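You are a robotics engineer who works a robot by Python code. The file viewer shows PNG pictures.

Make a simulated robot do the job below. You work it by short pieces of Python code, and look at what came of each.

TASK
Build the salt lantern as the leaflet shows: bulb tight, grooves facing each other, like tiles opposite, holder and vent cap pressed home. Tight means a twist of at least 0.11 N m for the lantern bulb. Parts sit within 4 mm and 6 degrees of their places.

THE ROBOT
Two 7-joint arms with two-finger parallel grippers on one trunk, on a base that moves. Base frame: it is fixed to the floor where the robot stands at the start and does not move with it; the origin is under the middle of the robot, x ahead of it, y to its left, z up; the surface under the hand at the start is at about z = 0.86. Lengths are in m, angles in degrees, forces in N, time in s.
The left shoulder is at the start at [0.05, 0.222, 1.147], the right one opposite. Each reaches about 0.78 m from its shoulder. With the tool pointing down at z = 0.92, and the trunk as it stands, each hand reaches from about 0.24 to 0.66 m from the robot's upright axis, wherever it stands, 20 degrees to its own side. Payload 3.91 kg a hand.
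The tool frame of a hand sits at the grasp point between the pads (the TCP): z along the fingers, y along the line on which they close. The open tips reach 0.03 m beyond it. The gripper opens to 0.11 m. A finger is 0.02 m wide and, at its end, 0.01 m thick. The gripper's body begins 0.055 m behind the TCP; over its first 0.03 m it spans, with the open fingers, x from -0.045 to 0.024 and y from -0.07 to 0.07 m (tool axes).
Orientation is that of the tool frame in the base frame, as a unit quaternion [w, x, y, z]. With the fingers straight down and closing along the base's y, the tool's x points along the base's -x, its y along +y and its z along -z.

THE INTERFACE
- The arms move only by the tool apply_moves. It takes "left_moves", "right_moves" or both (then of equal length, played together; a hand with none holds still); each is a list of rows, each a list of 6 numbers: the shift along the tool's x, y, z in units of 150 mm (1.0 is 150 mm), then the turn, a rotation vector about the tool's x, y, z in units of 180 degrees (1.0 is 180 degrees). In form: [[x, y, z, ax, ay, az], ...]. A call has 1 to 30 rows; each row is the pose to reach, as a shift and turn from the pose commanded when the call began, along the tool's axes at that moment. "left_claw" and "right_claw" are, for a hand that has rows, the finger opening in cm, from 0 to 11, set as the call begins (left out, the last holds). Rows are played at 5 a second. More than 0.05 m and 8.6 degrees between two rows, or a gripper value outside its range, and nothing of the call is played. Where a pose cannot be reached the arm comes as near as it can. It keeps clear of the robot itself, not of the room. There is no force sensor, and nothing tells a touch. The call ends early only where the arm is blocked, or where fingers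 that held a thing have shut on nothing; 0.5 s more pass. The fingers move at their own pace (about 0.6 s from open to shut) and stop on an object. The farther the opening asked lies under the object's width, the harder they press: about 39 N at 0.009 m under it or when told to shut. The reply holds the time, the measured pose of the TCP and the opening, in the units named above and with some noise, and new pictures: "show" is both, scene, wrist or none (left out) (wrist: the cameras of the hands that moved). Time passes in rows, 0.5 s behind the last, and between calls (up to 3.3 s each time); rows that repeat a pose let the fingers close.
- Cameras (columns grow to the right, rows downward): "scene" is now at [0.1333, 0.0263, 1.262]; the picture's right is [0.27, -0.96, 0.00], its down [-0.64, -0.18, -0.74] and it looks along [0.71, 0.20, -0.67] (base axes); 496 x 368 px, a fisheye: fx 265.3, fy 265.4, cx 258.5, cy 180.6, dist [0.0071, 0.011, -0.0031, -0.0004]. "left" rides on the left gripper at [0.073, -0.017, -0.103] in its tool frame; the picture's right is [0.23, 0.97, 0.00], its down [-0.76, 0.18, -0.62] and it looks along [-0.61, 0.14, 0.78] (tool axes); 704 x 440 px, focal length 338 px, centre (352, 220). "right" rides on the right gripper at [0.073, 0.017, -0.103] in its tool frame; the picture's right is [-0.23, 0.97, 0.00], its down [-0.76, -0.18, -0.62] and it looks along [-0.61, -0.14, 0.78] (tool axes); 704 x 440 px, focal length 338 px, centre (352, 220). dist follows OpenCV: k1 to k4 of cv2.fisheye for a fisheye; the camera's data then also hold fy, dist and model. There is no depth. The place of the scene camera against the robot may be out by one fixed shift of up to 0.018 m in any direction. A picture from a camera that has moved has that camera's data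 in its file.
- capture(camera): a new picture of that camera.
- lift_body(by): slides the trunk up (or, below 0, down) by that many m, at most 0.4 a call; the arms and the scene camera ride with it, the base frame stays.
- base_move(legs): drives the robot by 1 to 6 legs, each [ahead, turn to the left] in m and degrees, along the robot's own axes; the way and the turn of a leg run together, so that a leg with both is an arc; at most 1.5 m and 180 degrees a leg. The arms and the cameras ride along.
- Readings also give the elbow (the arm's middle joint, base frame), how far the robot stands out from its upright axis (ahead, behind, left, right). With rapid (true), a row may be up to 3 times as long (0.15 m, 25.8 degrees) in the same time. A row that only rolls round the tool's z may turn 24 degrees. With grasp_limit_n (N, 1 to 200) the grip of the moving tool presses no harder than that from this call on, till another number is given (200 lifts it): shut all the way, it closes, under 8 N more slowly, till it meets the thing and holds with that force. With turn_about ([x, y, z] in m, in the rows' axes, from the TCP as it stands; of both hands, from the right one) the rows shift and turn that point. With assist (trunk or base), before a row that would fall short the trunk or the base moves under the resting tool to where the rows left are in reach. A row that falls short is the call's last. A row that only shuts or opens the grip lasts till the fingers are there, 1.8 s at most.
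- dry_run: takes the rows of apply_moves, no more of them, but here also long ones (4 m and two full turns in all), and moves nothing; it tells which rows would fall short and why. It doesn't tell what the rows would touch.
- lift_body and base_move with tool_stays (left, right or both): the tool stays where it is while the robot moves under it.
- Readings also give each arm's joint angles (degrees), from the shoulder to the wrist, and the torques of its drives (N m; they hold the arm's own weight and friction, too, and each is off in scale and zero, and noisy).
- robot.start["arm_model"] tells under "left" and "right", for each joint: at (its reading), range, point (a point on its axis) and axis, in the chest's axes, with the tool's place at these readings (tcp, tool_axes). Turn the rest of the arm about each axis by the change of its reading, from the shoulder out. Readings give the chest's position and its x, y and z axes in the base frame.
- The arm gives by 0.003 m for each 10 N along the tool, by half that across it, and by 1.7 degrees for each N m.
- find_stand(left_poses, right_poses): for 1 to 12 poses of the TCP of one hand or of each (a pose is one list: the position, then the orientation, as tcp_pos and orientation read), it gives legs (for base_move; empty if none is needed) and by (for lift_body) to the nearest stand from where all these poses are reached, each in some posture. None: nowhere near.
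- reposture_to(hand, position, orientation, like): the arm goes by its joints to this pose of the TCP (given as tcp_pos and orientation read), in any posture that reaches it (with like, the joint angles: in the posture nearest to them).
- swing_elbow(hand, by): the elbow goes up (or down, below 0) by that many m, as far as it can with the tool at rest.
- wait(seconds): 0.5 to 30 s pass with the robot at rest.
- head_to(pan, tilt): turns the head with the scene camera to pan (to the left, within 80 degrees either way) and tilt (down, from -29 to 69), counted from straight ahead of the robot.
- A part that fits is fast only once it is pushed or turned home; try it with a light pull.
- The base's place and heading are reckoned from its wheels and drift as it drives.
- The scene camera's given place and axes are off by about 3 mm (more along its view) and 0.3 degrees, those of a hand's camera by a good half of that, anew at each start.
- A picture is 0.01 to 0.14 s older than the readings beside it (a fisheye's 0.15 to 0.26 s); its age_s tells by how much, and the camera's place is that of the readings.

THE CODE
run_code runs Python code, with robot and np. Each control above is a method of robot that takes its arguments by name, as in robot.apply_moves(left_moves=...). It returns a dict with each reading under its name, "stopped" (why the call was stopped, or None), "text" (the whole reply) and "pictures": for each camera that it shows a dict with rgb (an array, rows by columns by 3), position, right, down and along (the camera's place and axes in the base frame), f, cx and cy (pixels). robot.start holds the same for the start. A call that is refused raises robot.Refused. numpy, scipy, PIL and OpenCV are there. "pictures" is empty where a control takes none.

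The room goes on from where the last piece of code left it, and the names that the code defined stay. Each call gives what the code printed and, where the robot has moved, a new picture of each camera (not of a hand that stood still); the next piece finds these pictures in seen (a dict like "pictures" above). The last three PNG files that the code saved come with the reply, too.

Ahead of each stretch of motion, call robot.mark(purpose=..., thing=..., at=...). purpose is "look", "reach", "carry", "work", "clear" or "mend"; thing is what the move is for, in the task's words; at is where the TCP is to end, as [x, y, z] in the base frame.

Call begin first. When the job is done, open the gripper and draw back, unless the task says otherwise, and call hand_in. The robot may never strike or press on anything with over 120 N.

Request:
begin()

```text
The code runs in /workdir/runs/start0.
time_s: 0.0
left_tcp_pos: [0.3144, 0.2521, 1.0856]
left_orientation: [0.001, 0.0, 1.0, 0.0]
left_grip_width: 0.1099
left_joint angles: [-17.5, 124.5, 34.9, 127.2, 124.1, -80.5, 50.2]
left_joint torques: [5.56, 7.81, 5.62, -2.12, 0.07, -0.02, -0.09]
left_elbow: [0.1193, 0.461, 1.3124]
right_tcp_pos: [0.403, -0.0184, 1.1687]
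right_orientation: [0.0, 0.001, 1.0, 0.0]
right_grip_width: 0.1101
right_joint angles: [105.6, 12.4, -69.0, 84.7, -75.6, 114.9, -101.6]
right_joint torques: [12.15, 1.47, 5.19, -0.45, -0.05, 0.08, 0.08]
right_elbow: [0.3316, -0.2714, 1.2367]
trunk travel left (down, up): [-0.389, 0.093]
robot x, y, heading: [0.0015, 0.0027, -0.0]
stands out: [0.448, 0.293, 0.534, 0.335]
chest position: [-0.0003, -0.0007, 1.1476]
chest axes: [[1.0, 0.0, 0.0], [0.0, 1.0, 0.0], [0.0, 0.0, 1.0]]
head pan, tilt: [15.8, 42.1]
at 0 s; pictures: scene, right, left
```

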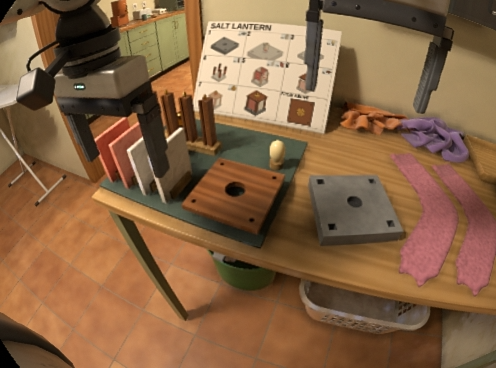

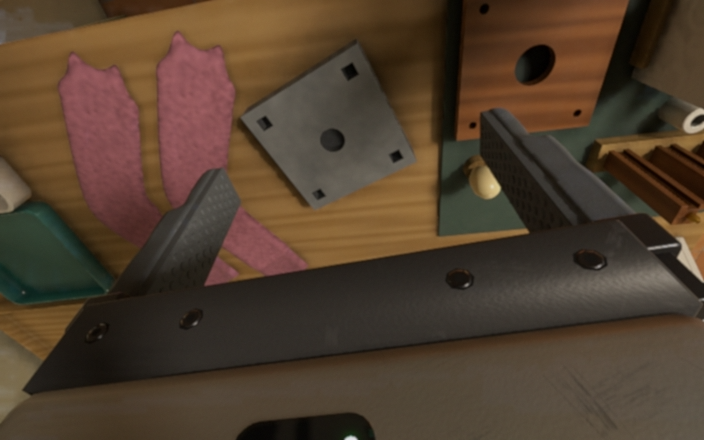

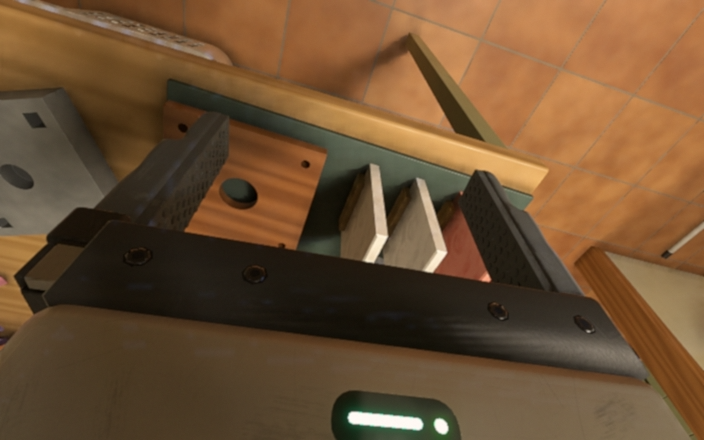

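```python
from PIL import Image
import cv2, os
print(robot.start.keys())
print(robot.start['text'])
for k,v in robot.start['pictures'].items():
    print(k,{a:b for a,b in v.items() if a!='rgb'})
print(robot.start['arm_model'])
def save(a,name,s=1):
    im=Image.fromarray(a)
    if s!=1: im=im.resize((int(im.width*s),int(im.height*s)),Image.LANCZOS)
    im.save(name)
sc=robot.start['pictures']['scene']['rgb']
save(sc[10:145,180:350],'a.png',7)
save(sc[70:270,80:420],'b.png',4)
print([m for m in dir(robot) if not m.startswith('_')])
```

```text
dict_keys(['stopped', 'text', 'time_s', 'left_tcp_pos', 'left_orientation', 'left_grip_width', 'left_joint angles', 'left_joint torques', 'left_elbow', 'right_tcp_pos', 'right_orientation', 'right_grip_width', 'right_joint angles', 'right_joint torques', 'right_elbow', 'trunk travel left (down, up)', 'robot x, y, heading', 'stands out', 'chest position', 'chest axes', 'head pan, tilt', 'pictures', 'arm_model'])
time_s: 0.0
left_tcp_pos: [0.3144, 0.2521, 1.0856]
left_orientation: [0.001, 0.0, 1.0, 0.0]
left_grip_width: 0.1099
left_joint angles: [-17.5, 124.5, 34.9, 127.2, 124.1, -80.5, 50.2]
left_joint torques: [5.56, 7.81, 5.62, -2.12, 0.07, -0.02, -0.09]
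left_elbow: [0.1193, 0.461, 1.3124]
right_tcp_pos: [0.403, -0.0184, 1.1687]
right_orientation: [0.0, 0.001, 1.0, 0.0]
right_grip_width: 0.1101
right_joint angles: [105.6, 12.4, -69.0, 84.7, -75.6, 114.9, -101.6]
right_joint torques: [12.15, 1.47, 5.19, -0.45, -0.05, 0.08, 0.08]
right_elbow: [0.3316, -0.2714, 1.2367]
trunk travel left (down, up): [-0.389, 0.093]
robot x, y, heading: [0.0015, 0.0027, -0.0]
stands out: [0.448, 0.293, 0.534, 0.335]
chest position: [-0.0003, -0.0007, 1.1476]
chest axes: [[1.0, 0.0, 0.0], [0.0, 1.0, 0.0], [0.0, 0.0, 1.0]]
head pan, tilt: [15.8, 42.1]
scene {'position': array([0.1333, 0.0263, 1.262 ]), 'right': array([ 0.2717, -0.9624,  0.    ]), 'down': array([-0.6447, -0.182 , -0.7425]), 'along': array([ 0.7145,  0.2017, -0.6699]), 'f': 265.3, 'cx': 258.5, 'cy': 180.6, 'fy': 265.4, 'dist': array([ 0.0071,  0.011 , -0.0031, -0.0004]), 'model': 'fisheye', 'age_s': 0.214}
right {'position': array([3.3180e-01, 3.0000e-04, 1.2734e+00]), 'right': array([0.2272, 0.9738, 0.0016]), 'down': array([ 0.7619, -0.1788,  0.6225]), 'along': array([ 0.6065, -0.1402, -0.7826]), 'f': 338.1, 'cx': 352.0, 'cy': 220.0, 'age_s': 0.048}
left {'position': array([0.2445, 0.2351, 1.188 ]), 'right': array([-2.271e-01,  9.739e-01,  4.000e-04]), 'down': array([0.7616, 0.1774, 0.6234]), 'along': array([ 0.607 ,  0.1419, -0.7819]), 'f': 338.1, 'cx': 352.0, 'cy': 220.0, 'age_s': 0.028}
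{'left': {'at': [-17.48, 124.53, 34.94, 127.23, 124.09, -80.45, 50.22], 'range': [[-66.0, 170.0], [-23.0, 147.0], [-147.0, 147.0], [2.0, 144.0], [-164.0, 164.0], [-115.0, 115.0], [-172.0, 172.0]], 'point': [[0.05, 0.1578, 0.0], [0.05, 0.2222, 0.0], [0.0652, 0.2958, 0.0483], [0.1191, 0.4609, 0.165], [0.1913, 0.4004, 0.1609], [0.3152, 0.2521, 0.1286], [0.3152, 0.2521, 0.0736]], 'axis': [[0.0, -1.0, 0.0], [0.9538, 0.0, -0.3003], [-0.1702, -0.8239, -0.5406], [0.3435, 0.4646, -0.8162], [-0.6324, 0.7569, 0.1647], [-0.7675, -0.641, -0.0013], [-0.0017, 0.0001, 1.0]], 'slides': [False, False, False, False, False, False, False], 'tcp': [0.3155, 0.2521, -0.0614], 'tool_axes': [[-1.0, -0.0015, -0.0017], [-0.0015, 1.0, -0.0001], [0.0017, -0.0001, -1.0]]}, 'right': {'at': [105.63, 12.37, -69.03, 84.69, -75.63, 114.9, -101.6], 'range': [[-66.0, 170.0], [-23.0, 147.0], [-147.0, 147.0], [2.0, 144.0], [-164.0, 164.0], [-115.0, 115.0], [-172.0, 172.0]], 'point': [[0.05, -0.1578, 0.0], [0.05, -0.2222, 0.0], [0.134, -0.2414, 0.0235], [0.3319, -0.2678, 0.0863], [0.3673, -0.1918, 0.1296], [0.4031, -0.0179, 0.2121], [0.4031, -0.0179, 0.1571]], 'axis': [[0.0, -1.0, 0.0], [0.2694, 0.0, -0.963], [0.9407, -0.2142, 0.2631], [-0.3254, -0.3495, 0.8786], [0.1828, 0.8884, 0.4211], [-0.9795, 0.2016, -0.0001], [0.0001, 0.0, -1.0]], 'slides': [False, False, False, False, False, False, False], 'tcp': [0.4031, -0.0179, 0.0221], 'tool_axes': [[-1.0, 0.0006, -0.0001], [0.0006, 1.0, 0.0], [0.0001, 0.0, -1.0]]}}
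['Refused', 'start']
at 0 s; pictures: a.png, b.png
```

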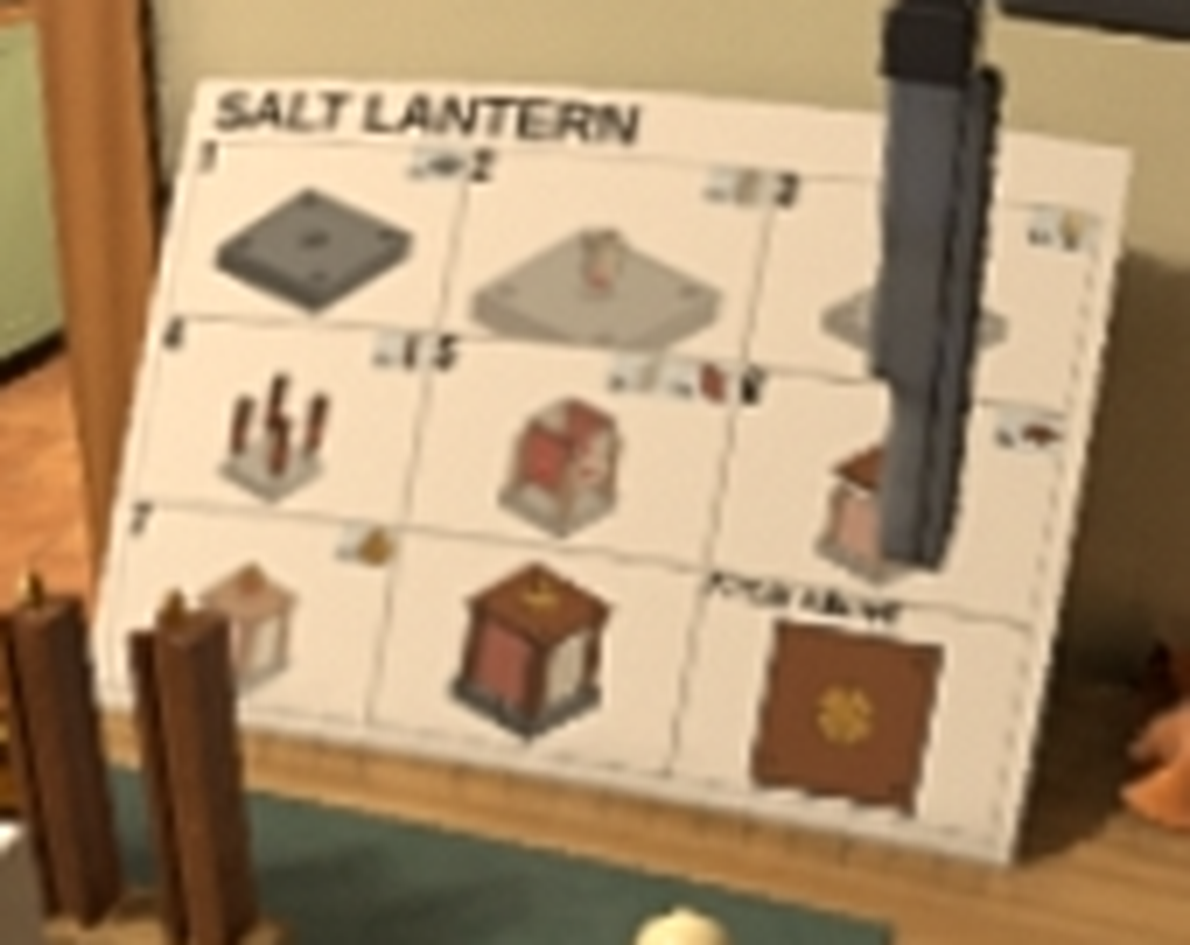

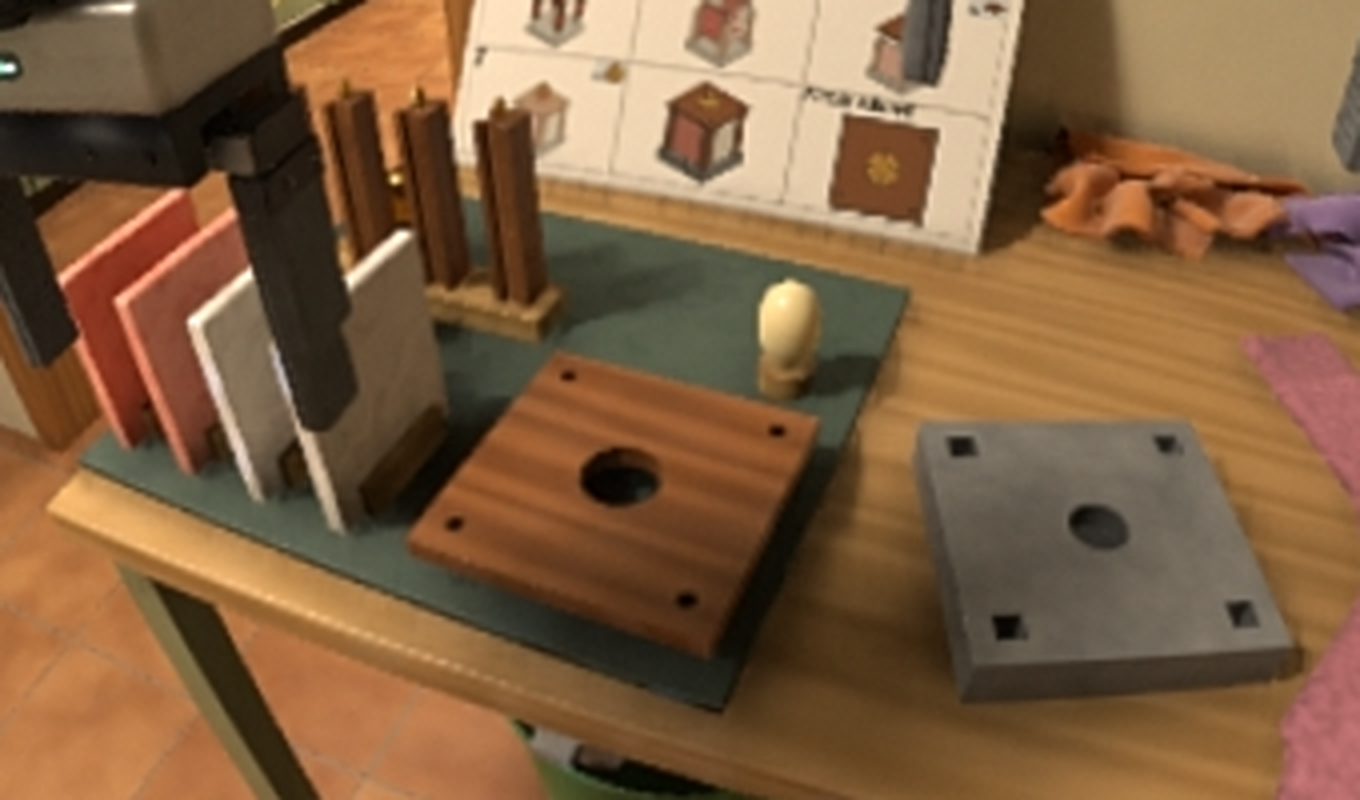

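```python
def cap(cam,n=1):
    ps=[robot.capture(camera=cam) for _ in range(n)]
    p=dict(ps[-1]['pictures'][cam])
    p['rgb']=np.mean([q['pictures'][cam]['rgb'].astype(float) for q in ps],0).round().astype(np.uint8)
    for k in ['position','right','down','along']:
        p[k]=np.mean([q['pictures'][cam][k] for q in ps],0)
    p['r']=ps[-1]
    return p
import time
t=time.time()
S0=cap('scene',6);R0=cap('right',6);L0=cap('left',6)
print(time.time()-t)
print(S0['r']['text'])
print(S0['r'].keys())
save(R0['rgb'],'a.png',2);save(L0['rgb'],'b.png',2);save(S0['rgb'],'c.png',3)
```

```text
10.441009759902954
taken
dict_keys(['stopped', 'text', 'taken', 'pictures'])
at 0 s; pictures: a.png, b.png, c.png
```

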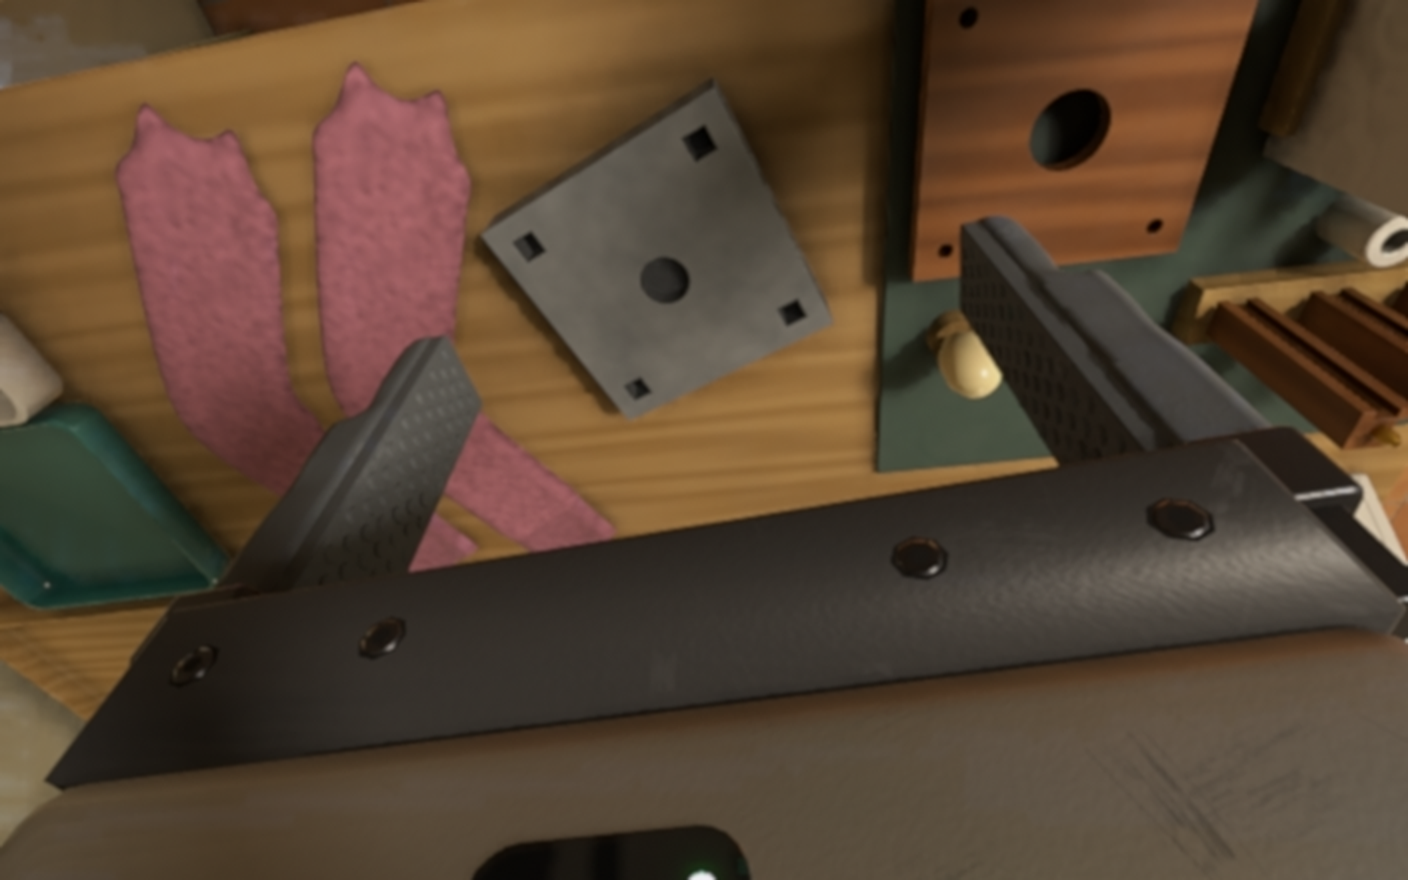

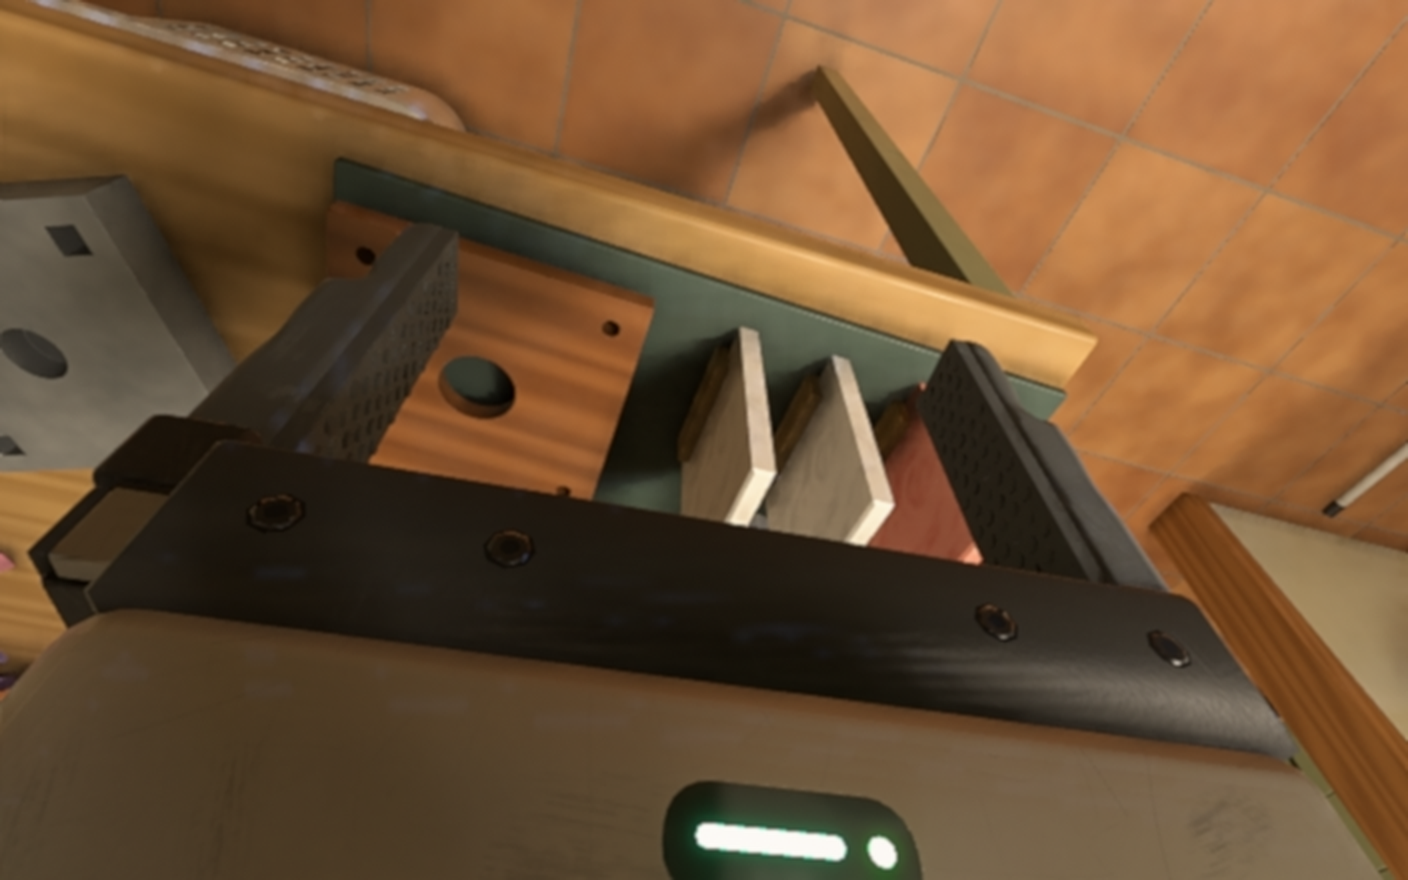

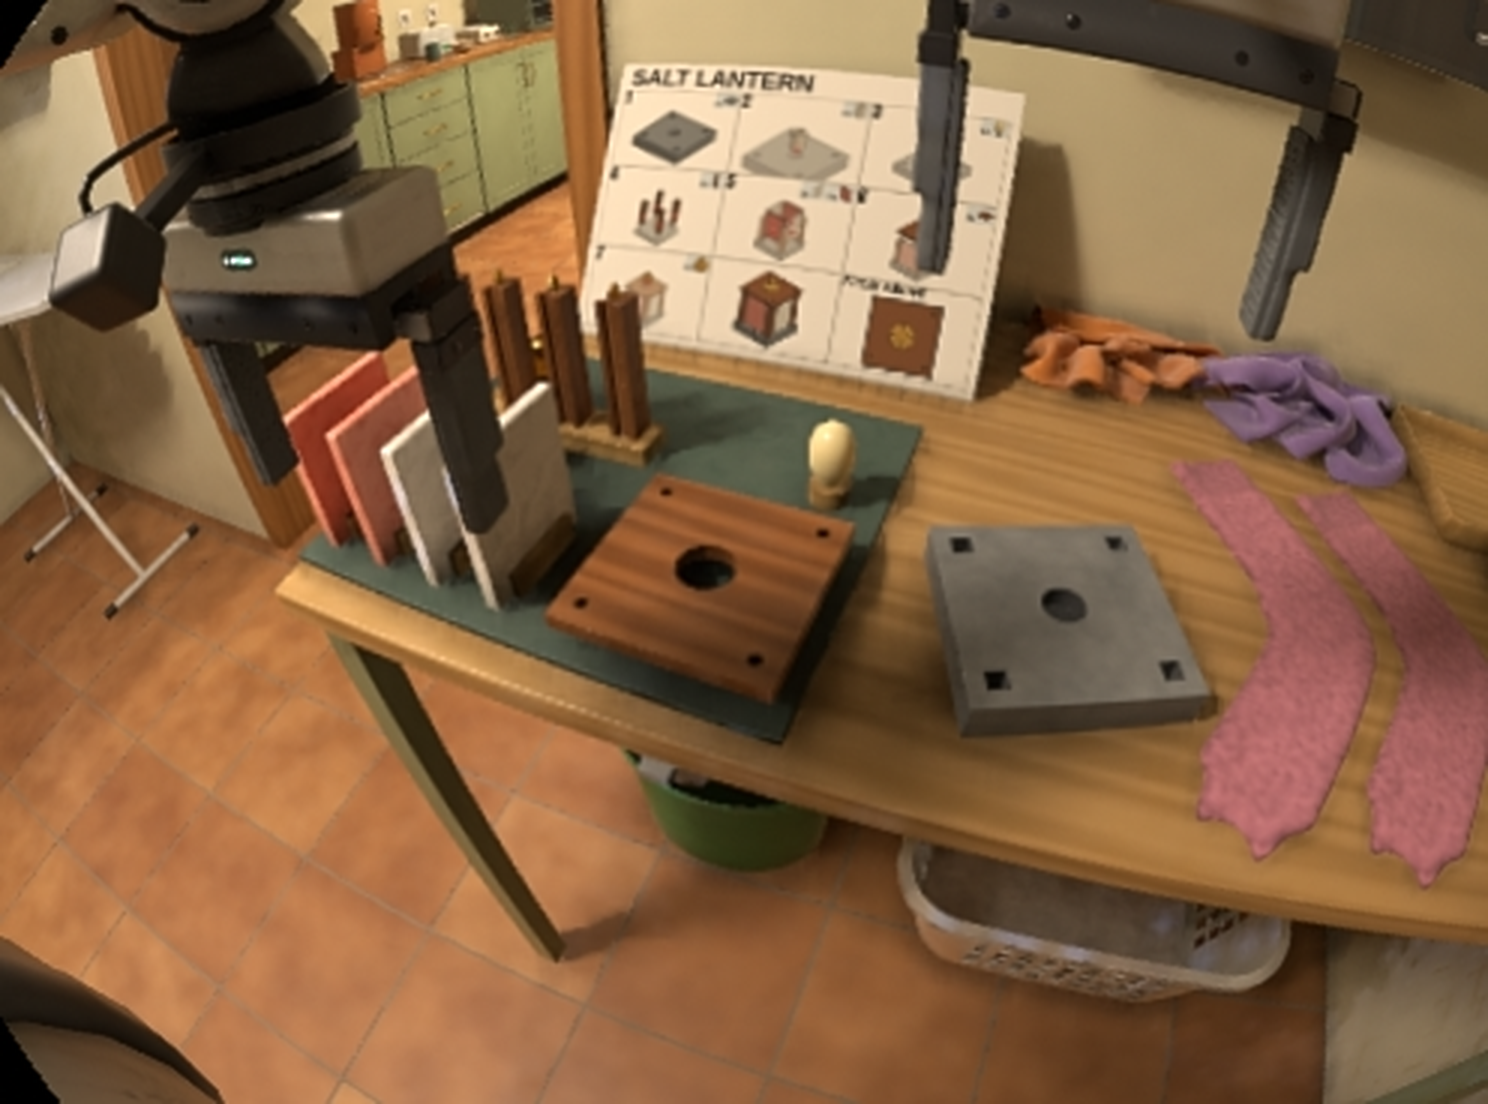

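```python
from scipy.spatial.transform import Rotation as Rot
from scipy.optimize import least_squares
np.set_printoptions(precision=4,suppress=True,linewidth=160)
def camR(p): return np.stack([p['right'],p['down'],p['along']],1)
def ray(p,u,v):
    if p.get('model')=='fisheye':
        x=(u-p['cx'])/p['f'];y=(v-p['cy'])/p['fy'];rd=np.hypot(x,y);th=rd;k=p['dist']
        for _ in range(20): th=rd/(1+k[0]*th**2+k[1]*th**4+k[2]*th**6+k[3]*th**8)
        d=np.array([np.sin(th)*x/rd,np.sin(th)*y/rd,np.cos(th)])
    else:
        d=np.array([(u-p['cx'])/p['f'],(v-p['cy'])/p['f'],1.])
    d=camR(p)@d
    return d/np.linalg.norm(d)
def proj(p,X):
    X=np.asarray(X,float)
    c=(X-p['position'])@camR(p)
    if p.get('model')=='fisheye':
        r=np.hypot(c[...,0],c[...,1]);th=np.arctan2(r,c[...,2]);k=p['dist']
        rd=th*(1+k[0]*th**2+k[1]*th**4+k[2]*th**6+k[3]*th**8)
        return np.stack([p['cx']+p['f']*rd*c[...,0]/r,p['cy']+p['fy']*rd*c[...,1]/r],-1)
    return np.stack([p['cx']+p['f']*c[...,0]/c[...,2],p['cy']+p['f']*c[...,1]/c[...,2]],-1)
def onz(p,u,v,z):
    d=ray(p,u,v);return p['position']+d*(z-p['position'][2])/d[2]
def tri(obs):
    A=np.zeros((3,3));b=np.zeros(3)
    for p,u,v in obs:
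        d=ray(p,u,v);M=np.eye(3)-np.outer(d,d);A+=M;b+=M@p['position']
    X=np.linalg.solve(A,b)
    return X,[np.round(proj(p,X)-[u,v],1) for p,u,v in obs]
def crop(p,u0,v0,u1,v1,s,name=None,grid=10,pts=None,lines=None,gain=1.0,gamma=1.0):
    # pixel centre (u,v) maps to ((u-u0+.5)*s)
    a=p['rgb'] if isinstance(p,dict) else p
    u0=max(int(u0),0);v0=max(int(v0),0);u1=min(int(u1),a.shape[1]);v1=min(int(v1),a.shape[0])
    c=a[v0:v1,u0:u1].astype(np.float32)/255
    c=np.clip((c*gain)**gamma,0,1)
    c=cv2.resize(c,None,fx=s,fy=s,interpolation=cv2.INTER_CUBIC)
    c=np.ascontiguousarray((np.clip(c,0,1)*255).astype(np.uint8))
    f=lambda q:(int(round(((q[0]-u0+.5)*s-.5)*16)),int(round(((q[1]-v0+.5)*s-.5)*16)))
    if grid:
        for u in range((u0//grid+1)*grid,u1,grid):
            x=int((u-u0+.5)*s);cv2.line(c,(x,0),(x,8),(255,255,0),1)
            if (u//grid)%2==0 or grid*s>45: cv2.putText(c,str(u),(x-12,20),0,0.4,(255,255,0),1)
        for v in range((v0//grid+1)*grid,v1,grid):
            y=int((v-v0+.5)*s);cv2.line(c,(0,y),(8,y),(255,255,0),1)
            cv2.putText(c,str(v),(10,y+4),0,0.4,(255,255,0),1)
    if pts is not None:
        for q in pts: cv2.circle(c,f(q),3*16,(0,255,255),1,cv2.LINE_AA,4)
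    if lines is not None:
        for l in lines:
            for a_,b_ in zip(l[:-1],l[1:]): cv2.line(c,f(a_),f(b_),(0,255,0),1,cv2.LINE_AA,4)
    if name: Image.fromarray(c).save(name)
    return c
def ortho(p,x0,x1,y0,y1,z,res=0.0005,name=None,grid=0.02,gain=1.0):
    # up = +x , left = +y
    xs=np.arange(x1,x0,-res);ys=np.arange(y1,y0,-res)
    X,Y=np.meshgrid(xs,ys,indexing='ij')
    uv=proj(p,np.stack([X,Y,np.full_like(X,z)],-1)).astype(np.float32)
    c=cv2.remap(p['rgb'],uv[...,0],uv[...,1],cv2.INTER_CUBIC)
    c=np.ascontiguousarray(np.clip(c*gain,0,255).astype(np.uint8))
    if grid:
        for x in np.arange(np.ceil(x0/grid)*grid,x1,grid):
            r=int(round((x1-x)/res));cv2.line(c,(0,r),(10,r),(255,255,0),1);cv2.putText(c,'%.3f'%x,(12,r+4),0,0.4,(255,255,0),1)
        for y in np.arange(np.ceil(y0/grid)*grid,y1,grid):
            r=int(round((y1-y)/res));cv2.line(c,(r,0),(r,10),(255,255,0),1);cv2.putText(c,'%.2f'%y,(r-16,22),0,0.4,(255,255,0),1)
    if name: Image.fromarray(c).save(name)
    return c
crop(R0,230,30,430,220,6,'a.png');crop(S0,295,160,415,255,10,'b.png');crop(L0,0,70,340,260,4,'c.png')
```

```text
at 0 s; pictures: a.png, b.png, c.png
```

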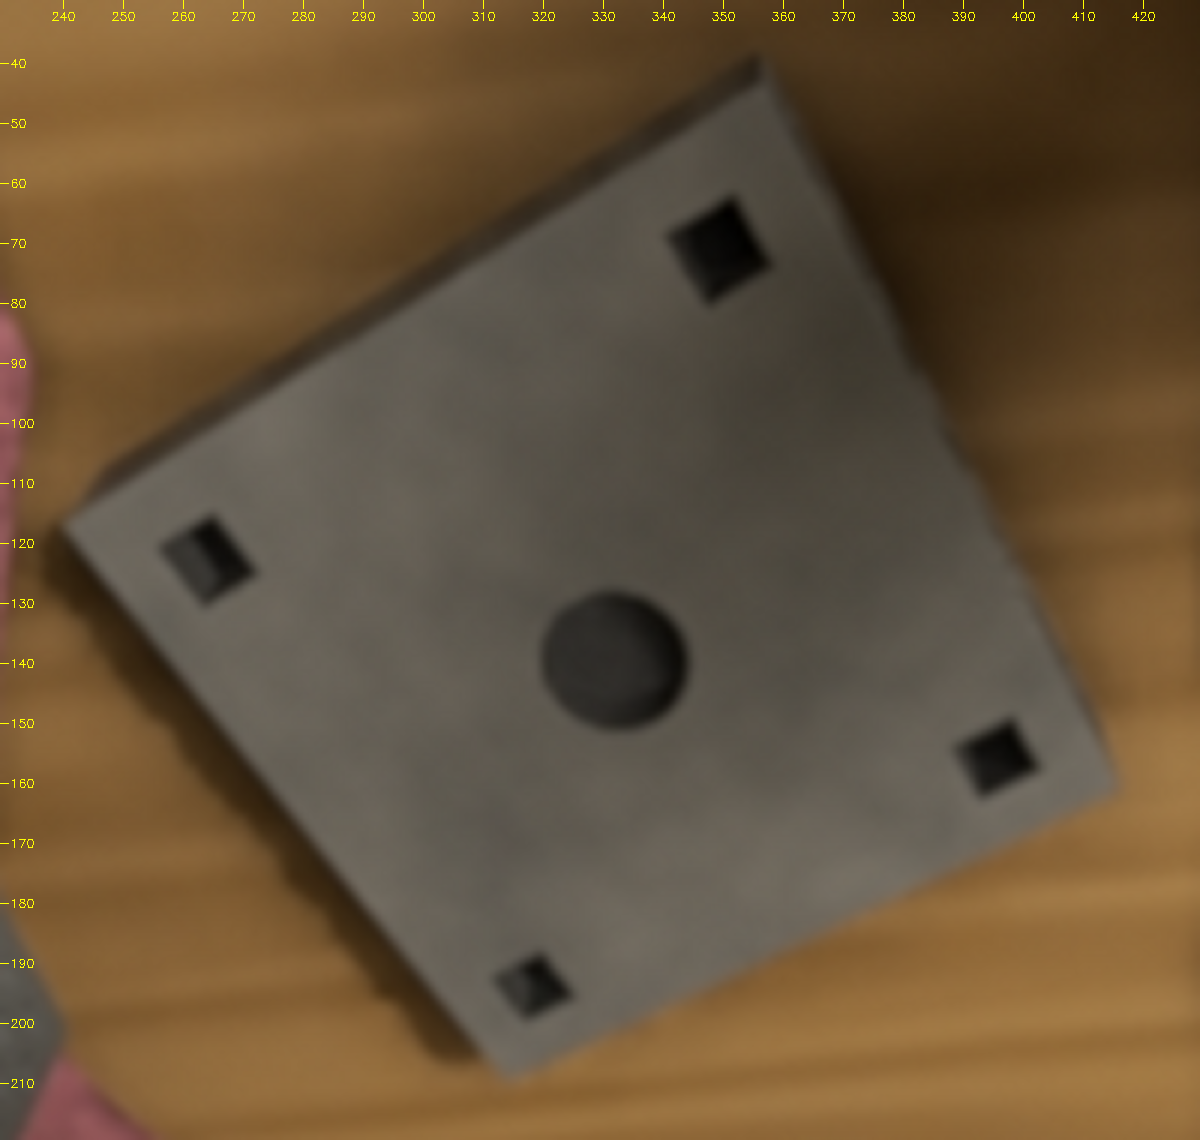

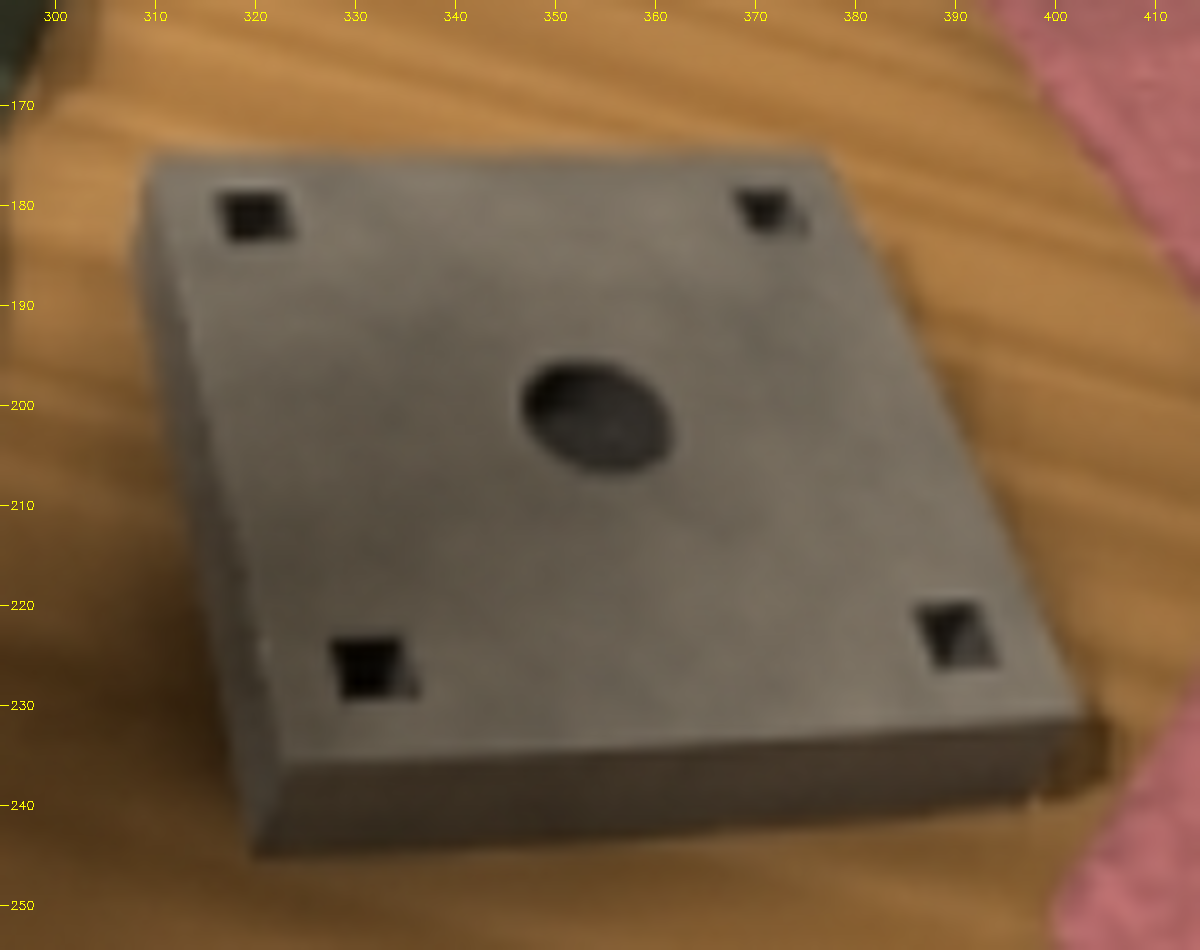

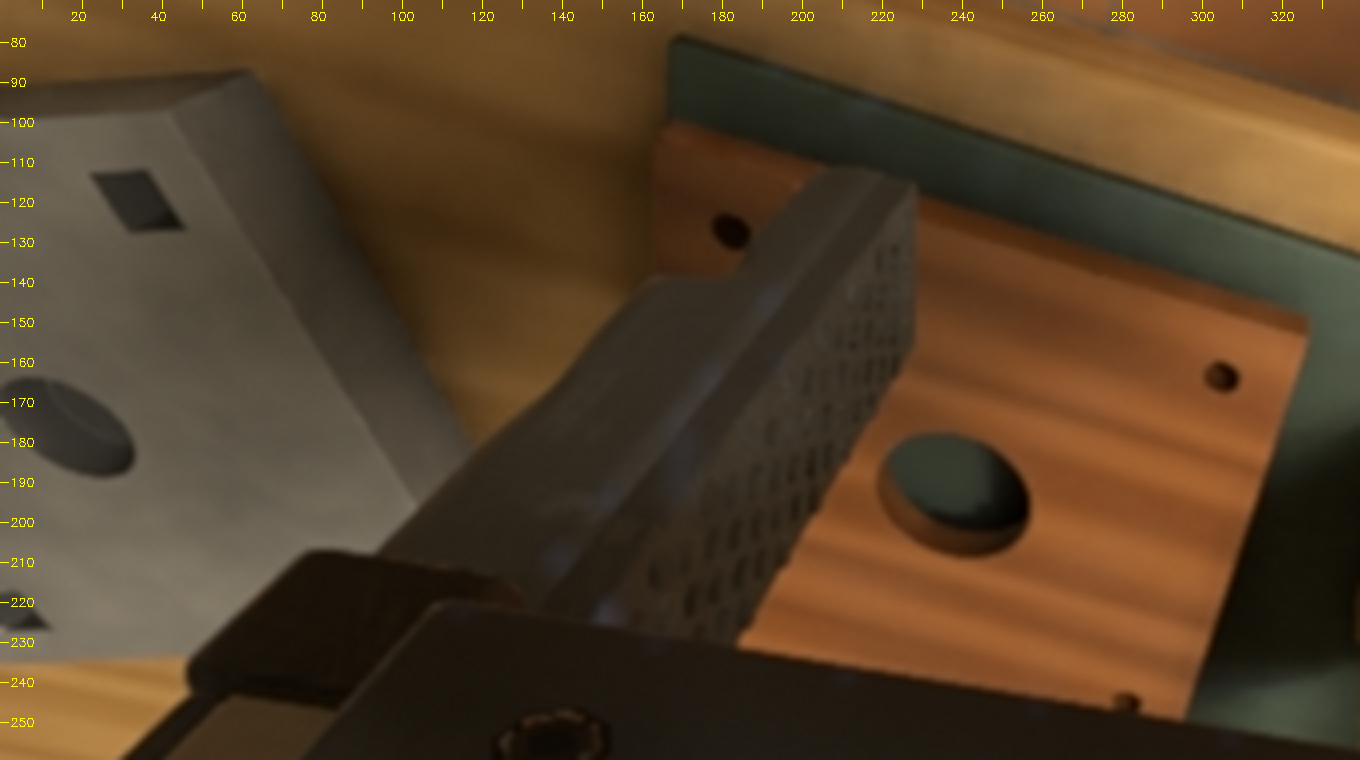

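```python
oR={'A':(349.3,71.2),'B':(264.2,122.8),'C':(318.3,193.8),'D':(395.7,155.8),'O':(331.8,139.5)}
oS={'A':(332.0,226.3),'B':(390.2,223.1),'C':(371.5,180.6),'D':(320.1,181.0),'O':(354.2,201.2)}
oL={'A':(34,119.7),'O':(16,176.3)}
for k in oR:
    print(k,'RS',tri([(R0,*oR[k]),(S0,*oS[k])]))
    if k in oL: print(k,'RL',tri([(R0,*oR[k]),(L0,*oL[k])]))
# roof holes
print('roof near right',tri([(R0,483.5,8),(L0,182.3,127.3)]),tri([(R0,483.5,8),(S0,251.3,219.6)]))
print('roof far left',tri([(R0,577,112.5),(L0,281,245.5)]),tri([(R0,577,112.5),(S0,221.5,163.4)]))
print('roof ctr',tri([(R0,534.8,64),(L0,238,193)]))
print('mat corner',tri([(S0,260.3,247),(L0,169,78.5)]))
print('mat far corner',tri([(S0,307,142),(R0,438.5,235)]))
ortho(R0,0.3,0.8,-0.2,0.45,0.86,0.0005,'a.png');ortho(S0,0.3,0.85,-0.2,0.55,0.86,0.0006,'b.png',grid=0.05)
```

```text
A RS (array([ 0.4222, -0.0211,  0.9197]), [array([ 1.8, -0.2]), array([1. , 0.3])])
A RL (array([ 0.4314, -0.0252,  0.8836]), [array([0.1, 0.2]), array([-0.2, -0.3])])
B RS (array([ 0.4519, -0.1247,  0.9216]), [array([ 0., -0.]), array([0., 0.])])
C RS (array([ 0.5489, -0.091 ,  0.9297]), [array([ 0.9, -0.2]), array([0.5, 0.1])])
D RS (array([0.5212, 0.0106, 0.9269]), [array([ 2.4, -0.2]), array([1.4, 0.4])])
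O RS (array([ 0.4857, -0.0565,  0.9255]), [array([ 1.3, -0.2]), array([0.8, 0.2])])
O RL (array([ 0.5043, -0.0651,  0.8828]), [array([-0.1, -0.1]), array([0. , 0.1])])
roof near right (array([0.4019, 0.1135, 0.895 ]), [array([0., 0.]), array([-0. , -0.1])]) (array([0.397 , 0.1091, 0.9242]), [array([ 5.1, -0.7]), array([2.3, 1.1])])
roof far left (array([0.5285, 0.2162, 0.8968]), [array([-0.9, -1. ]), array([0.4, 1.2])]) (array([0.5151, 0.2064, 0.9284]), [array([7.1, 0.1]), array([2.6, 1.7])])
roof ctr (array([0.4641, 0.1651, 0.8962]), [array([-0.6, -0.8]), array([0.3, 1. ])])
mat corner (array([0.3736, 0.0945, 0.8765]), [array([-2. ,  3.1]), array([-3.3,  6.3])])
mat far corner (array([0.6642, 0.0526, 0.9155]), [array([1.7, 0.7]), array([3.2, 0. ])])
at 0 s; pictures: a.png, b.png
```

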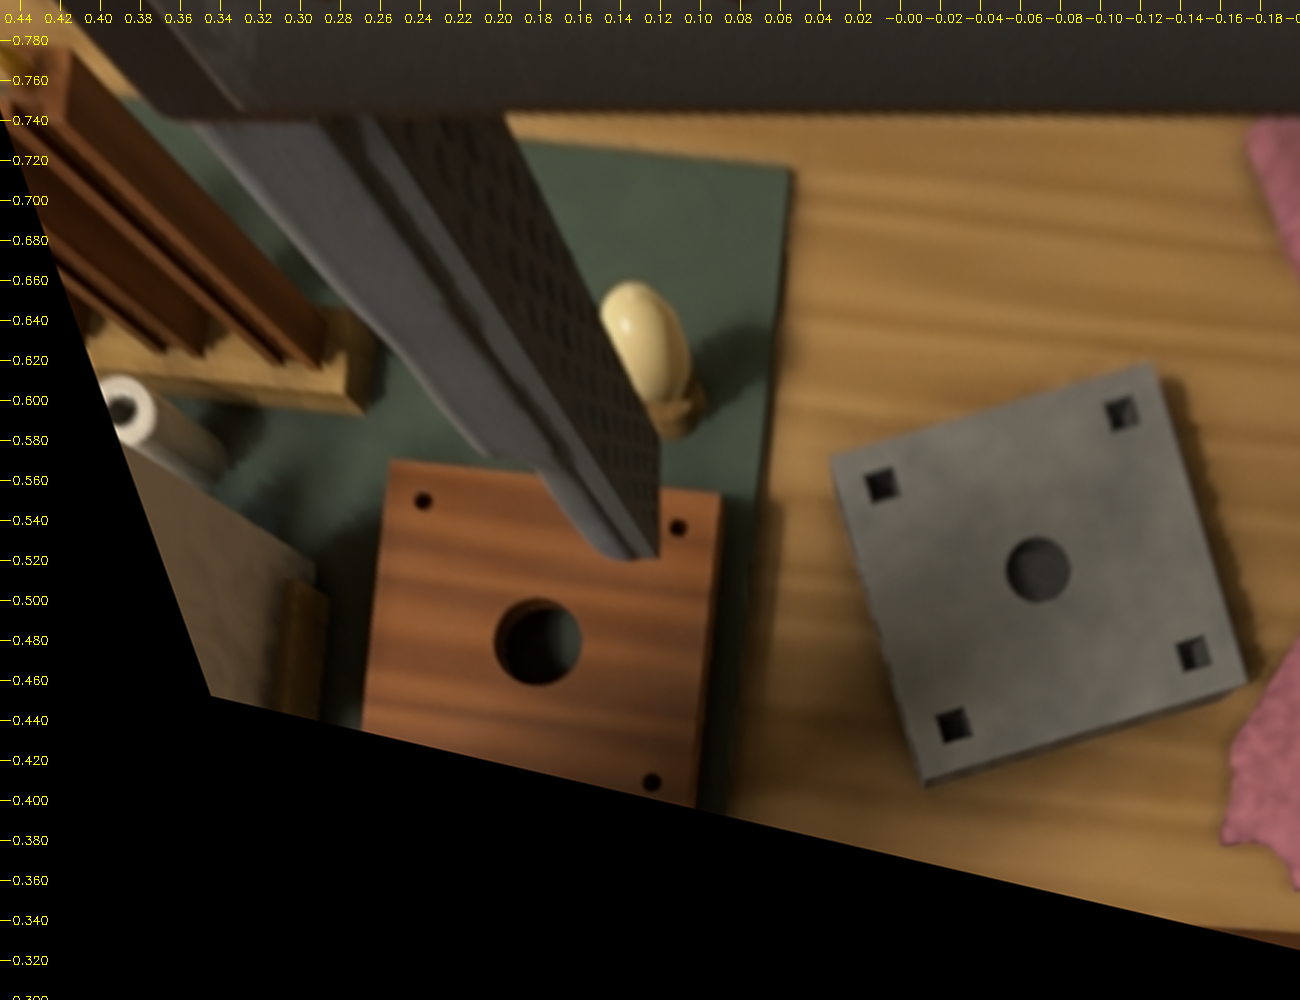

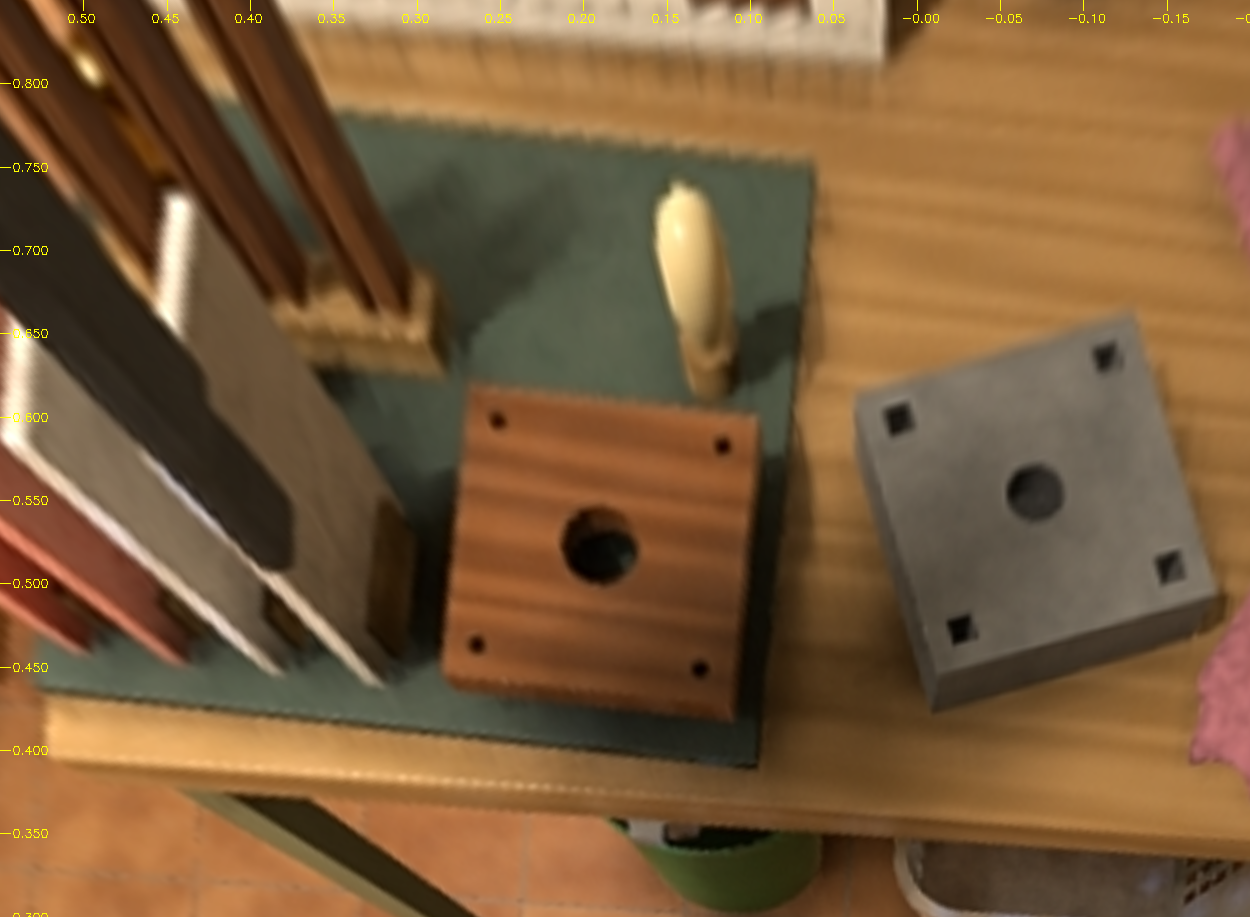

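```python
P3=[onz(R0,*oR[k],0.883) for k in oR];P2=[oS[k] for k in oR]
print(np.array(P3))
P3+= [np.array([0.4019,0.1135,0.895]),np.array([0.5285,0.2162,0.8968])];P2+=[(251.3,219.6),(221.5,163.4)]
P3+=[onz(L0,305,163.8,0.896)];P2+=[(193,200.5)]
P3+=[onz(R0,472.3,124.7,0.896)];P2+=[(273.7,177.2)]
P3+=[onz(L0,169,78.5,0.862),onz(R0,438.5,235,0.862)];P2+=[(260.3,247),(307,142)]
P3=np.array(P3);P2=np.array(P2);print(P3)
def adj(p,x):
    q=dict(p);Rm=Rot.from_rotvec(x[3:6]).as_matrix()
    q['position']=p['position']+x[:3]
    M=camR(p)@Rm
    q['right'],q['down'],q['along']=M.T
    return q
f=lambda x:np.r_[(proj(adj(S0,x),P3)-P2).ravel(),x[3:]/np.radians(0.3)*0.5]
s=least_squares(f,np.zeros(6));print(s.x[:3],np.degrees(s.x[3:]),s.fun.round(1))
SADJ=s.x.copy()
S0a=adj(S0,SADJ)
crop(S0,85,80,235,215,8,'a.png');crop(R0,560,0,704,240,5,'b.png');crop(L0,320,150,560,300,5,'c.png')
```

```text
[[ 0.4313 -0.0253  0.883 ]
 [ 0.4651 -0.1384  0.883 ]
 [ 0.5784 -0.1047  0.883 ]
 [ 0.5447  0.0088  0.883 ]
 [ 0.5044 -0.065   0.883 ]]
[[ 0.4313 -0.0253  0.883 ]
 [ 0.4651 -0.1384  0.883 ]
 [ 0.5784 -0.1047  0.883 ]
 [ 0.5447  0.0088  0.883 ]
 [ 0.5044 -0.065   0.883 ]
 [ 0.4019  0.1135  0.895 ]
 [ 0.5285  0.2162  0.8968]
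 [ 0.4133  0.2275  0.896 ]
 [ 0.5181  0.1015  0.896 ]
 [ 0.373   0.0915  0.862 ]
 [ 0.7126  0.0554  0.862 ]]
[-0.0054 -0.0001 -0.0173] [-0.1633  0.3703  0.1507] [ 0.1  0.3  0.4 -0.1  0.2 -0.1 -0.2  0.2  0.2  0.2 -0.  -0.2  0.3  0.2  0.7  0.4 -0.1 -0.6 -1.1 -0.4 -0.2  0.2 -0.3  0.6  0.3]
at 0 s; pictures: a.png, b.png, c.png
```

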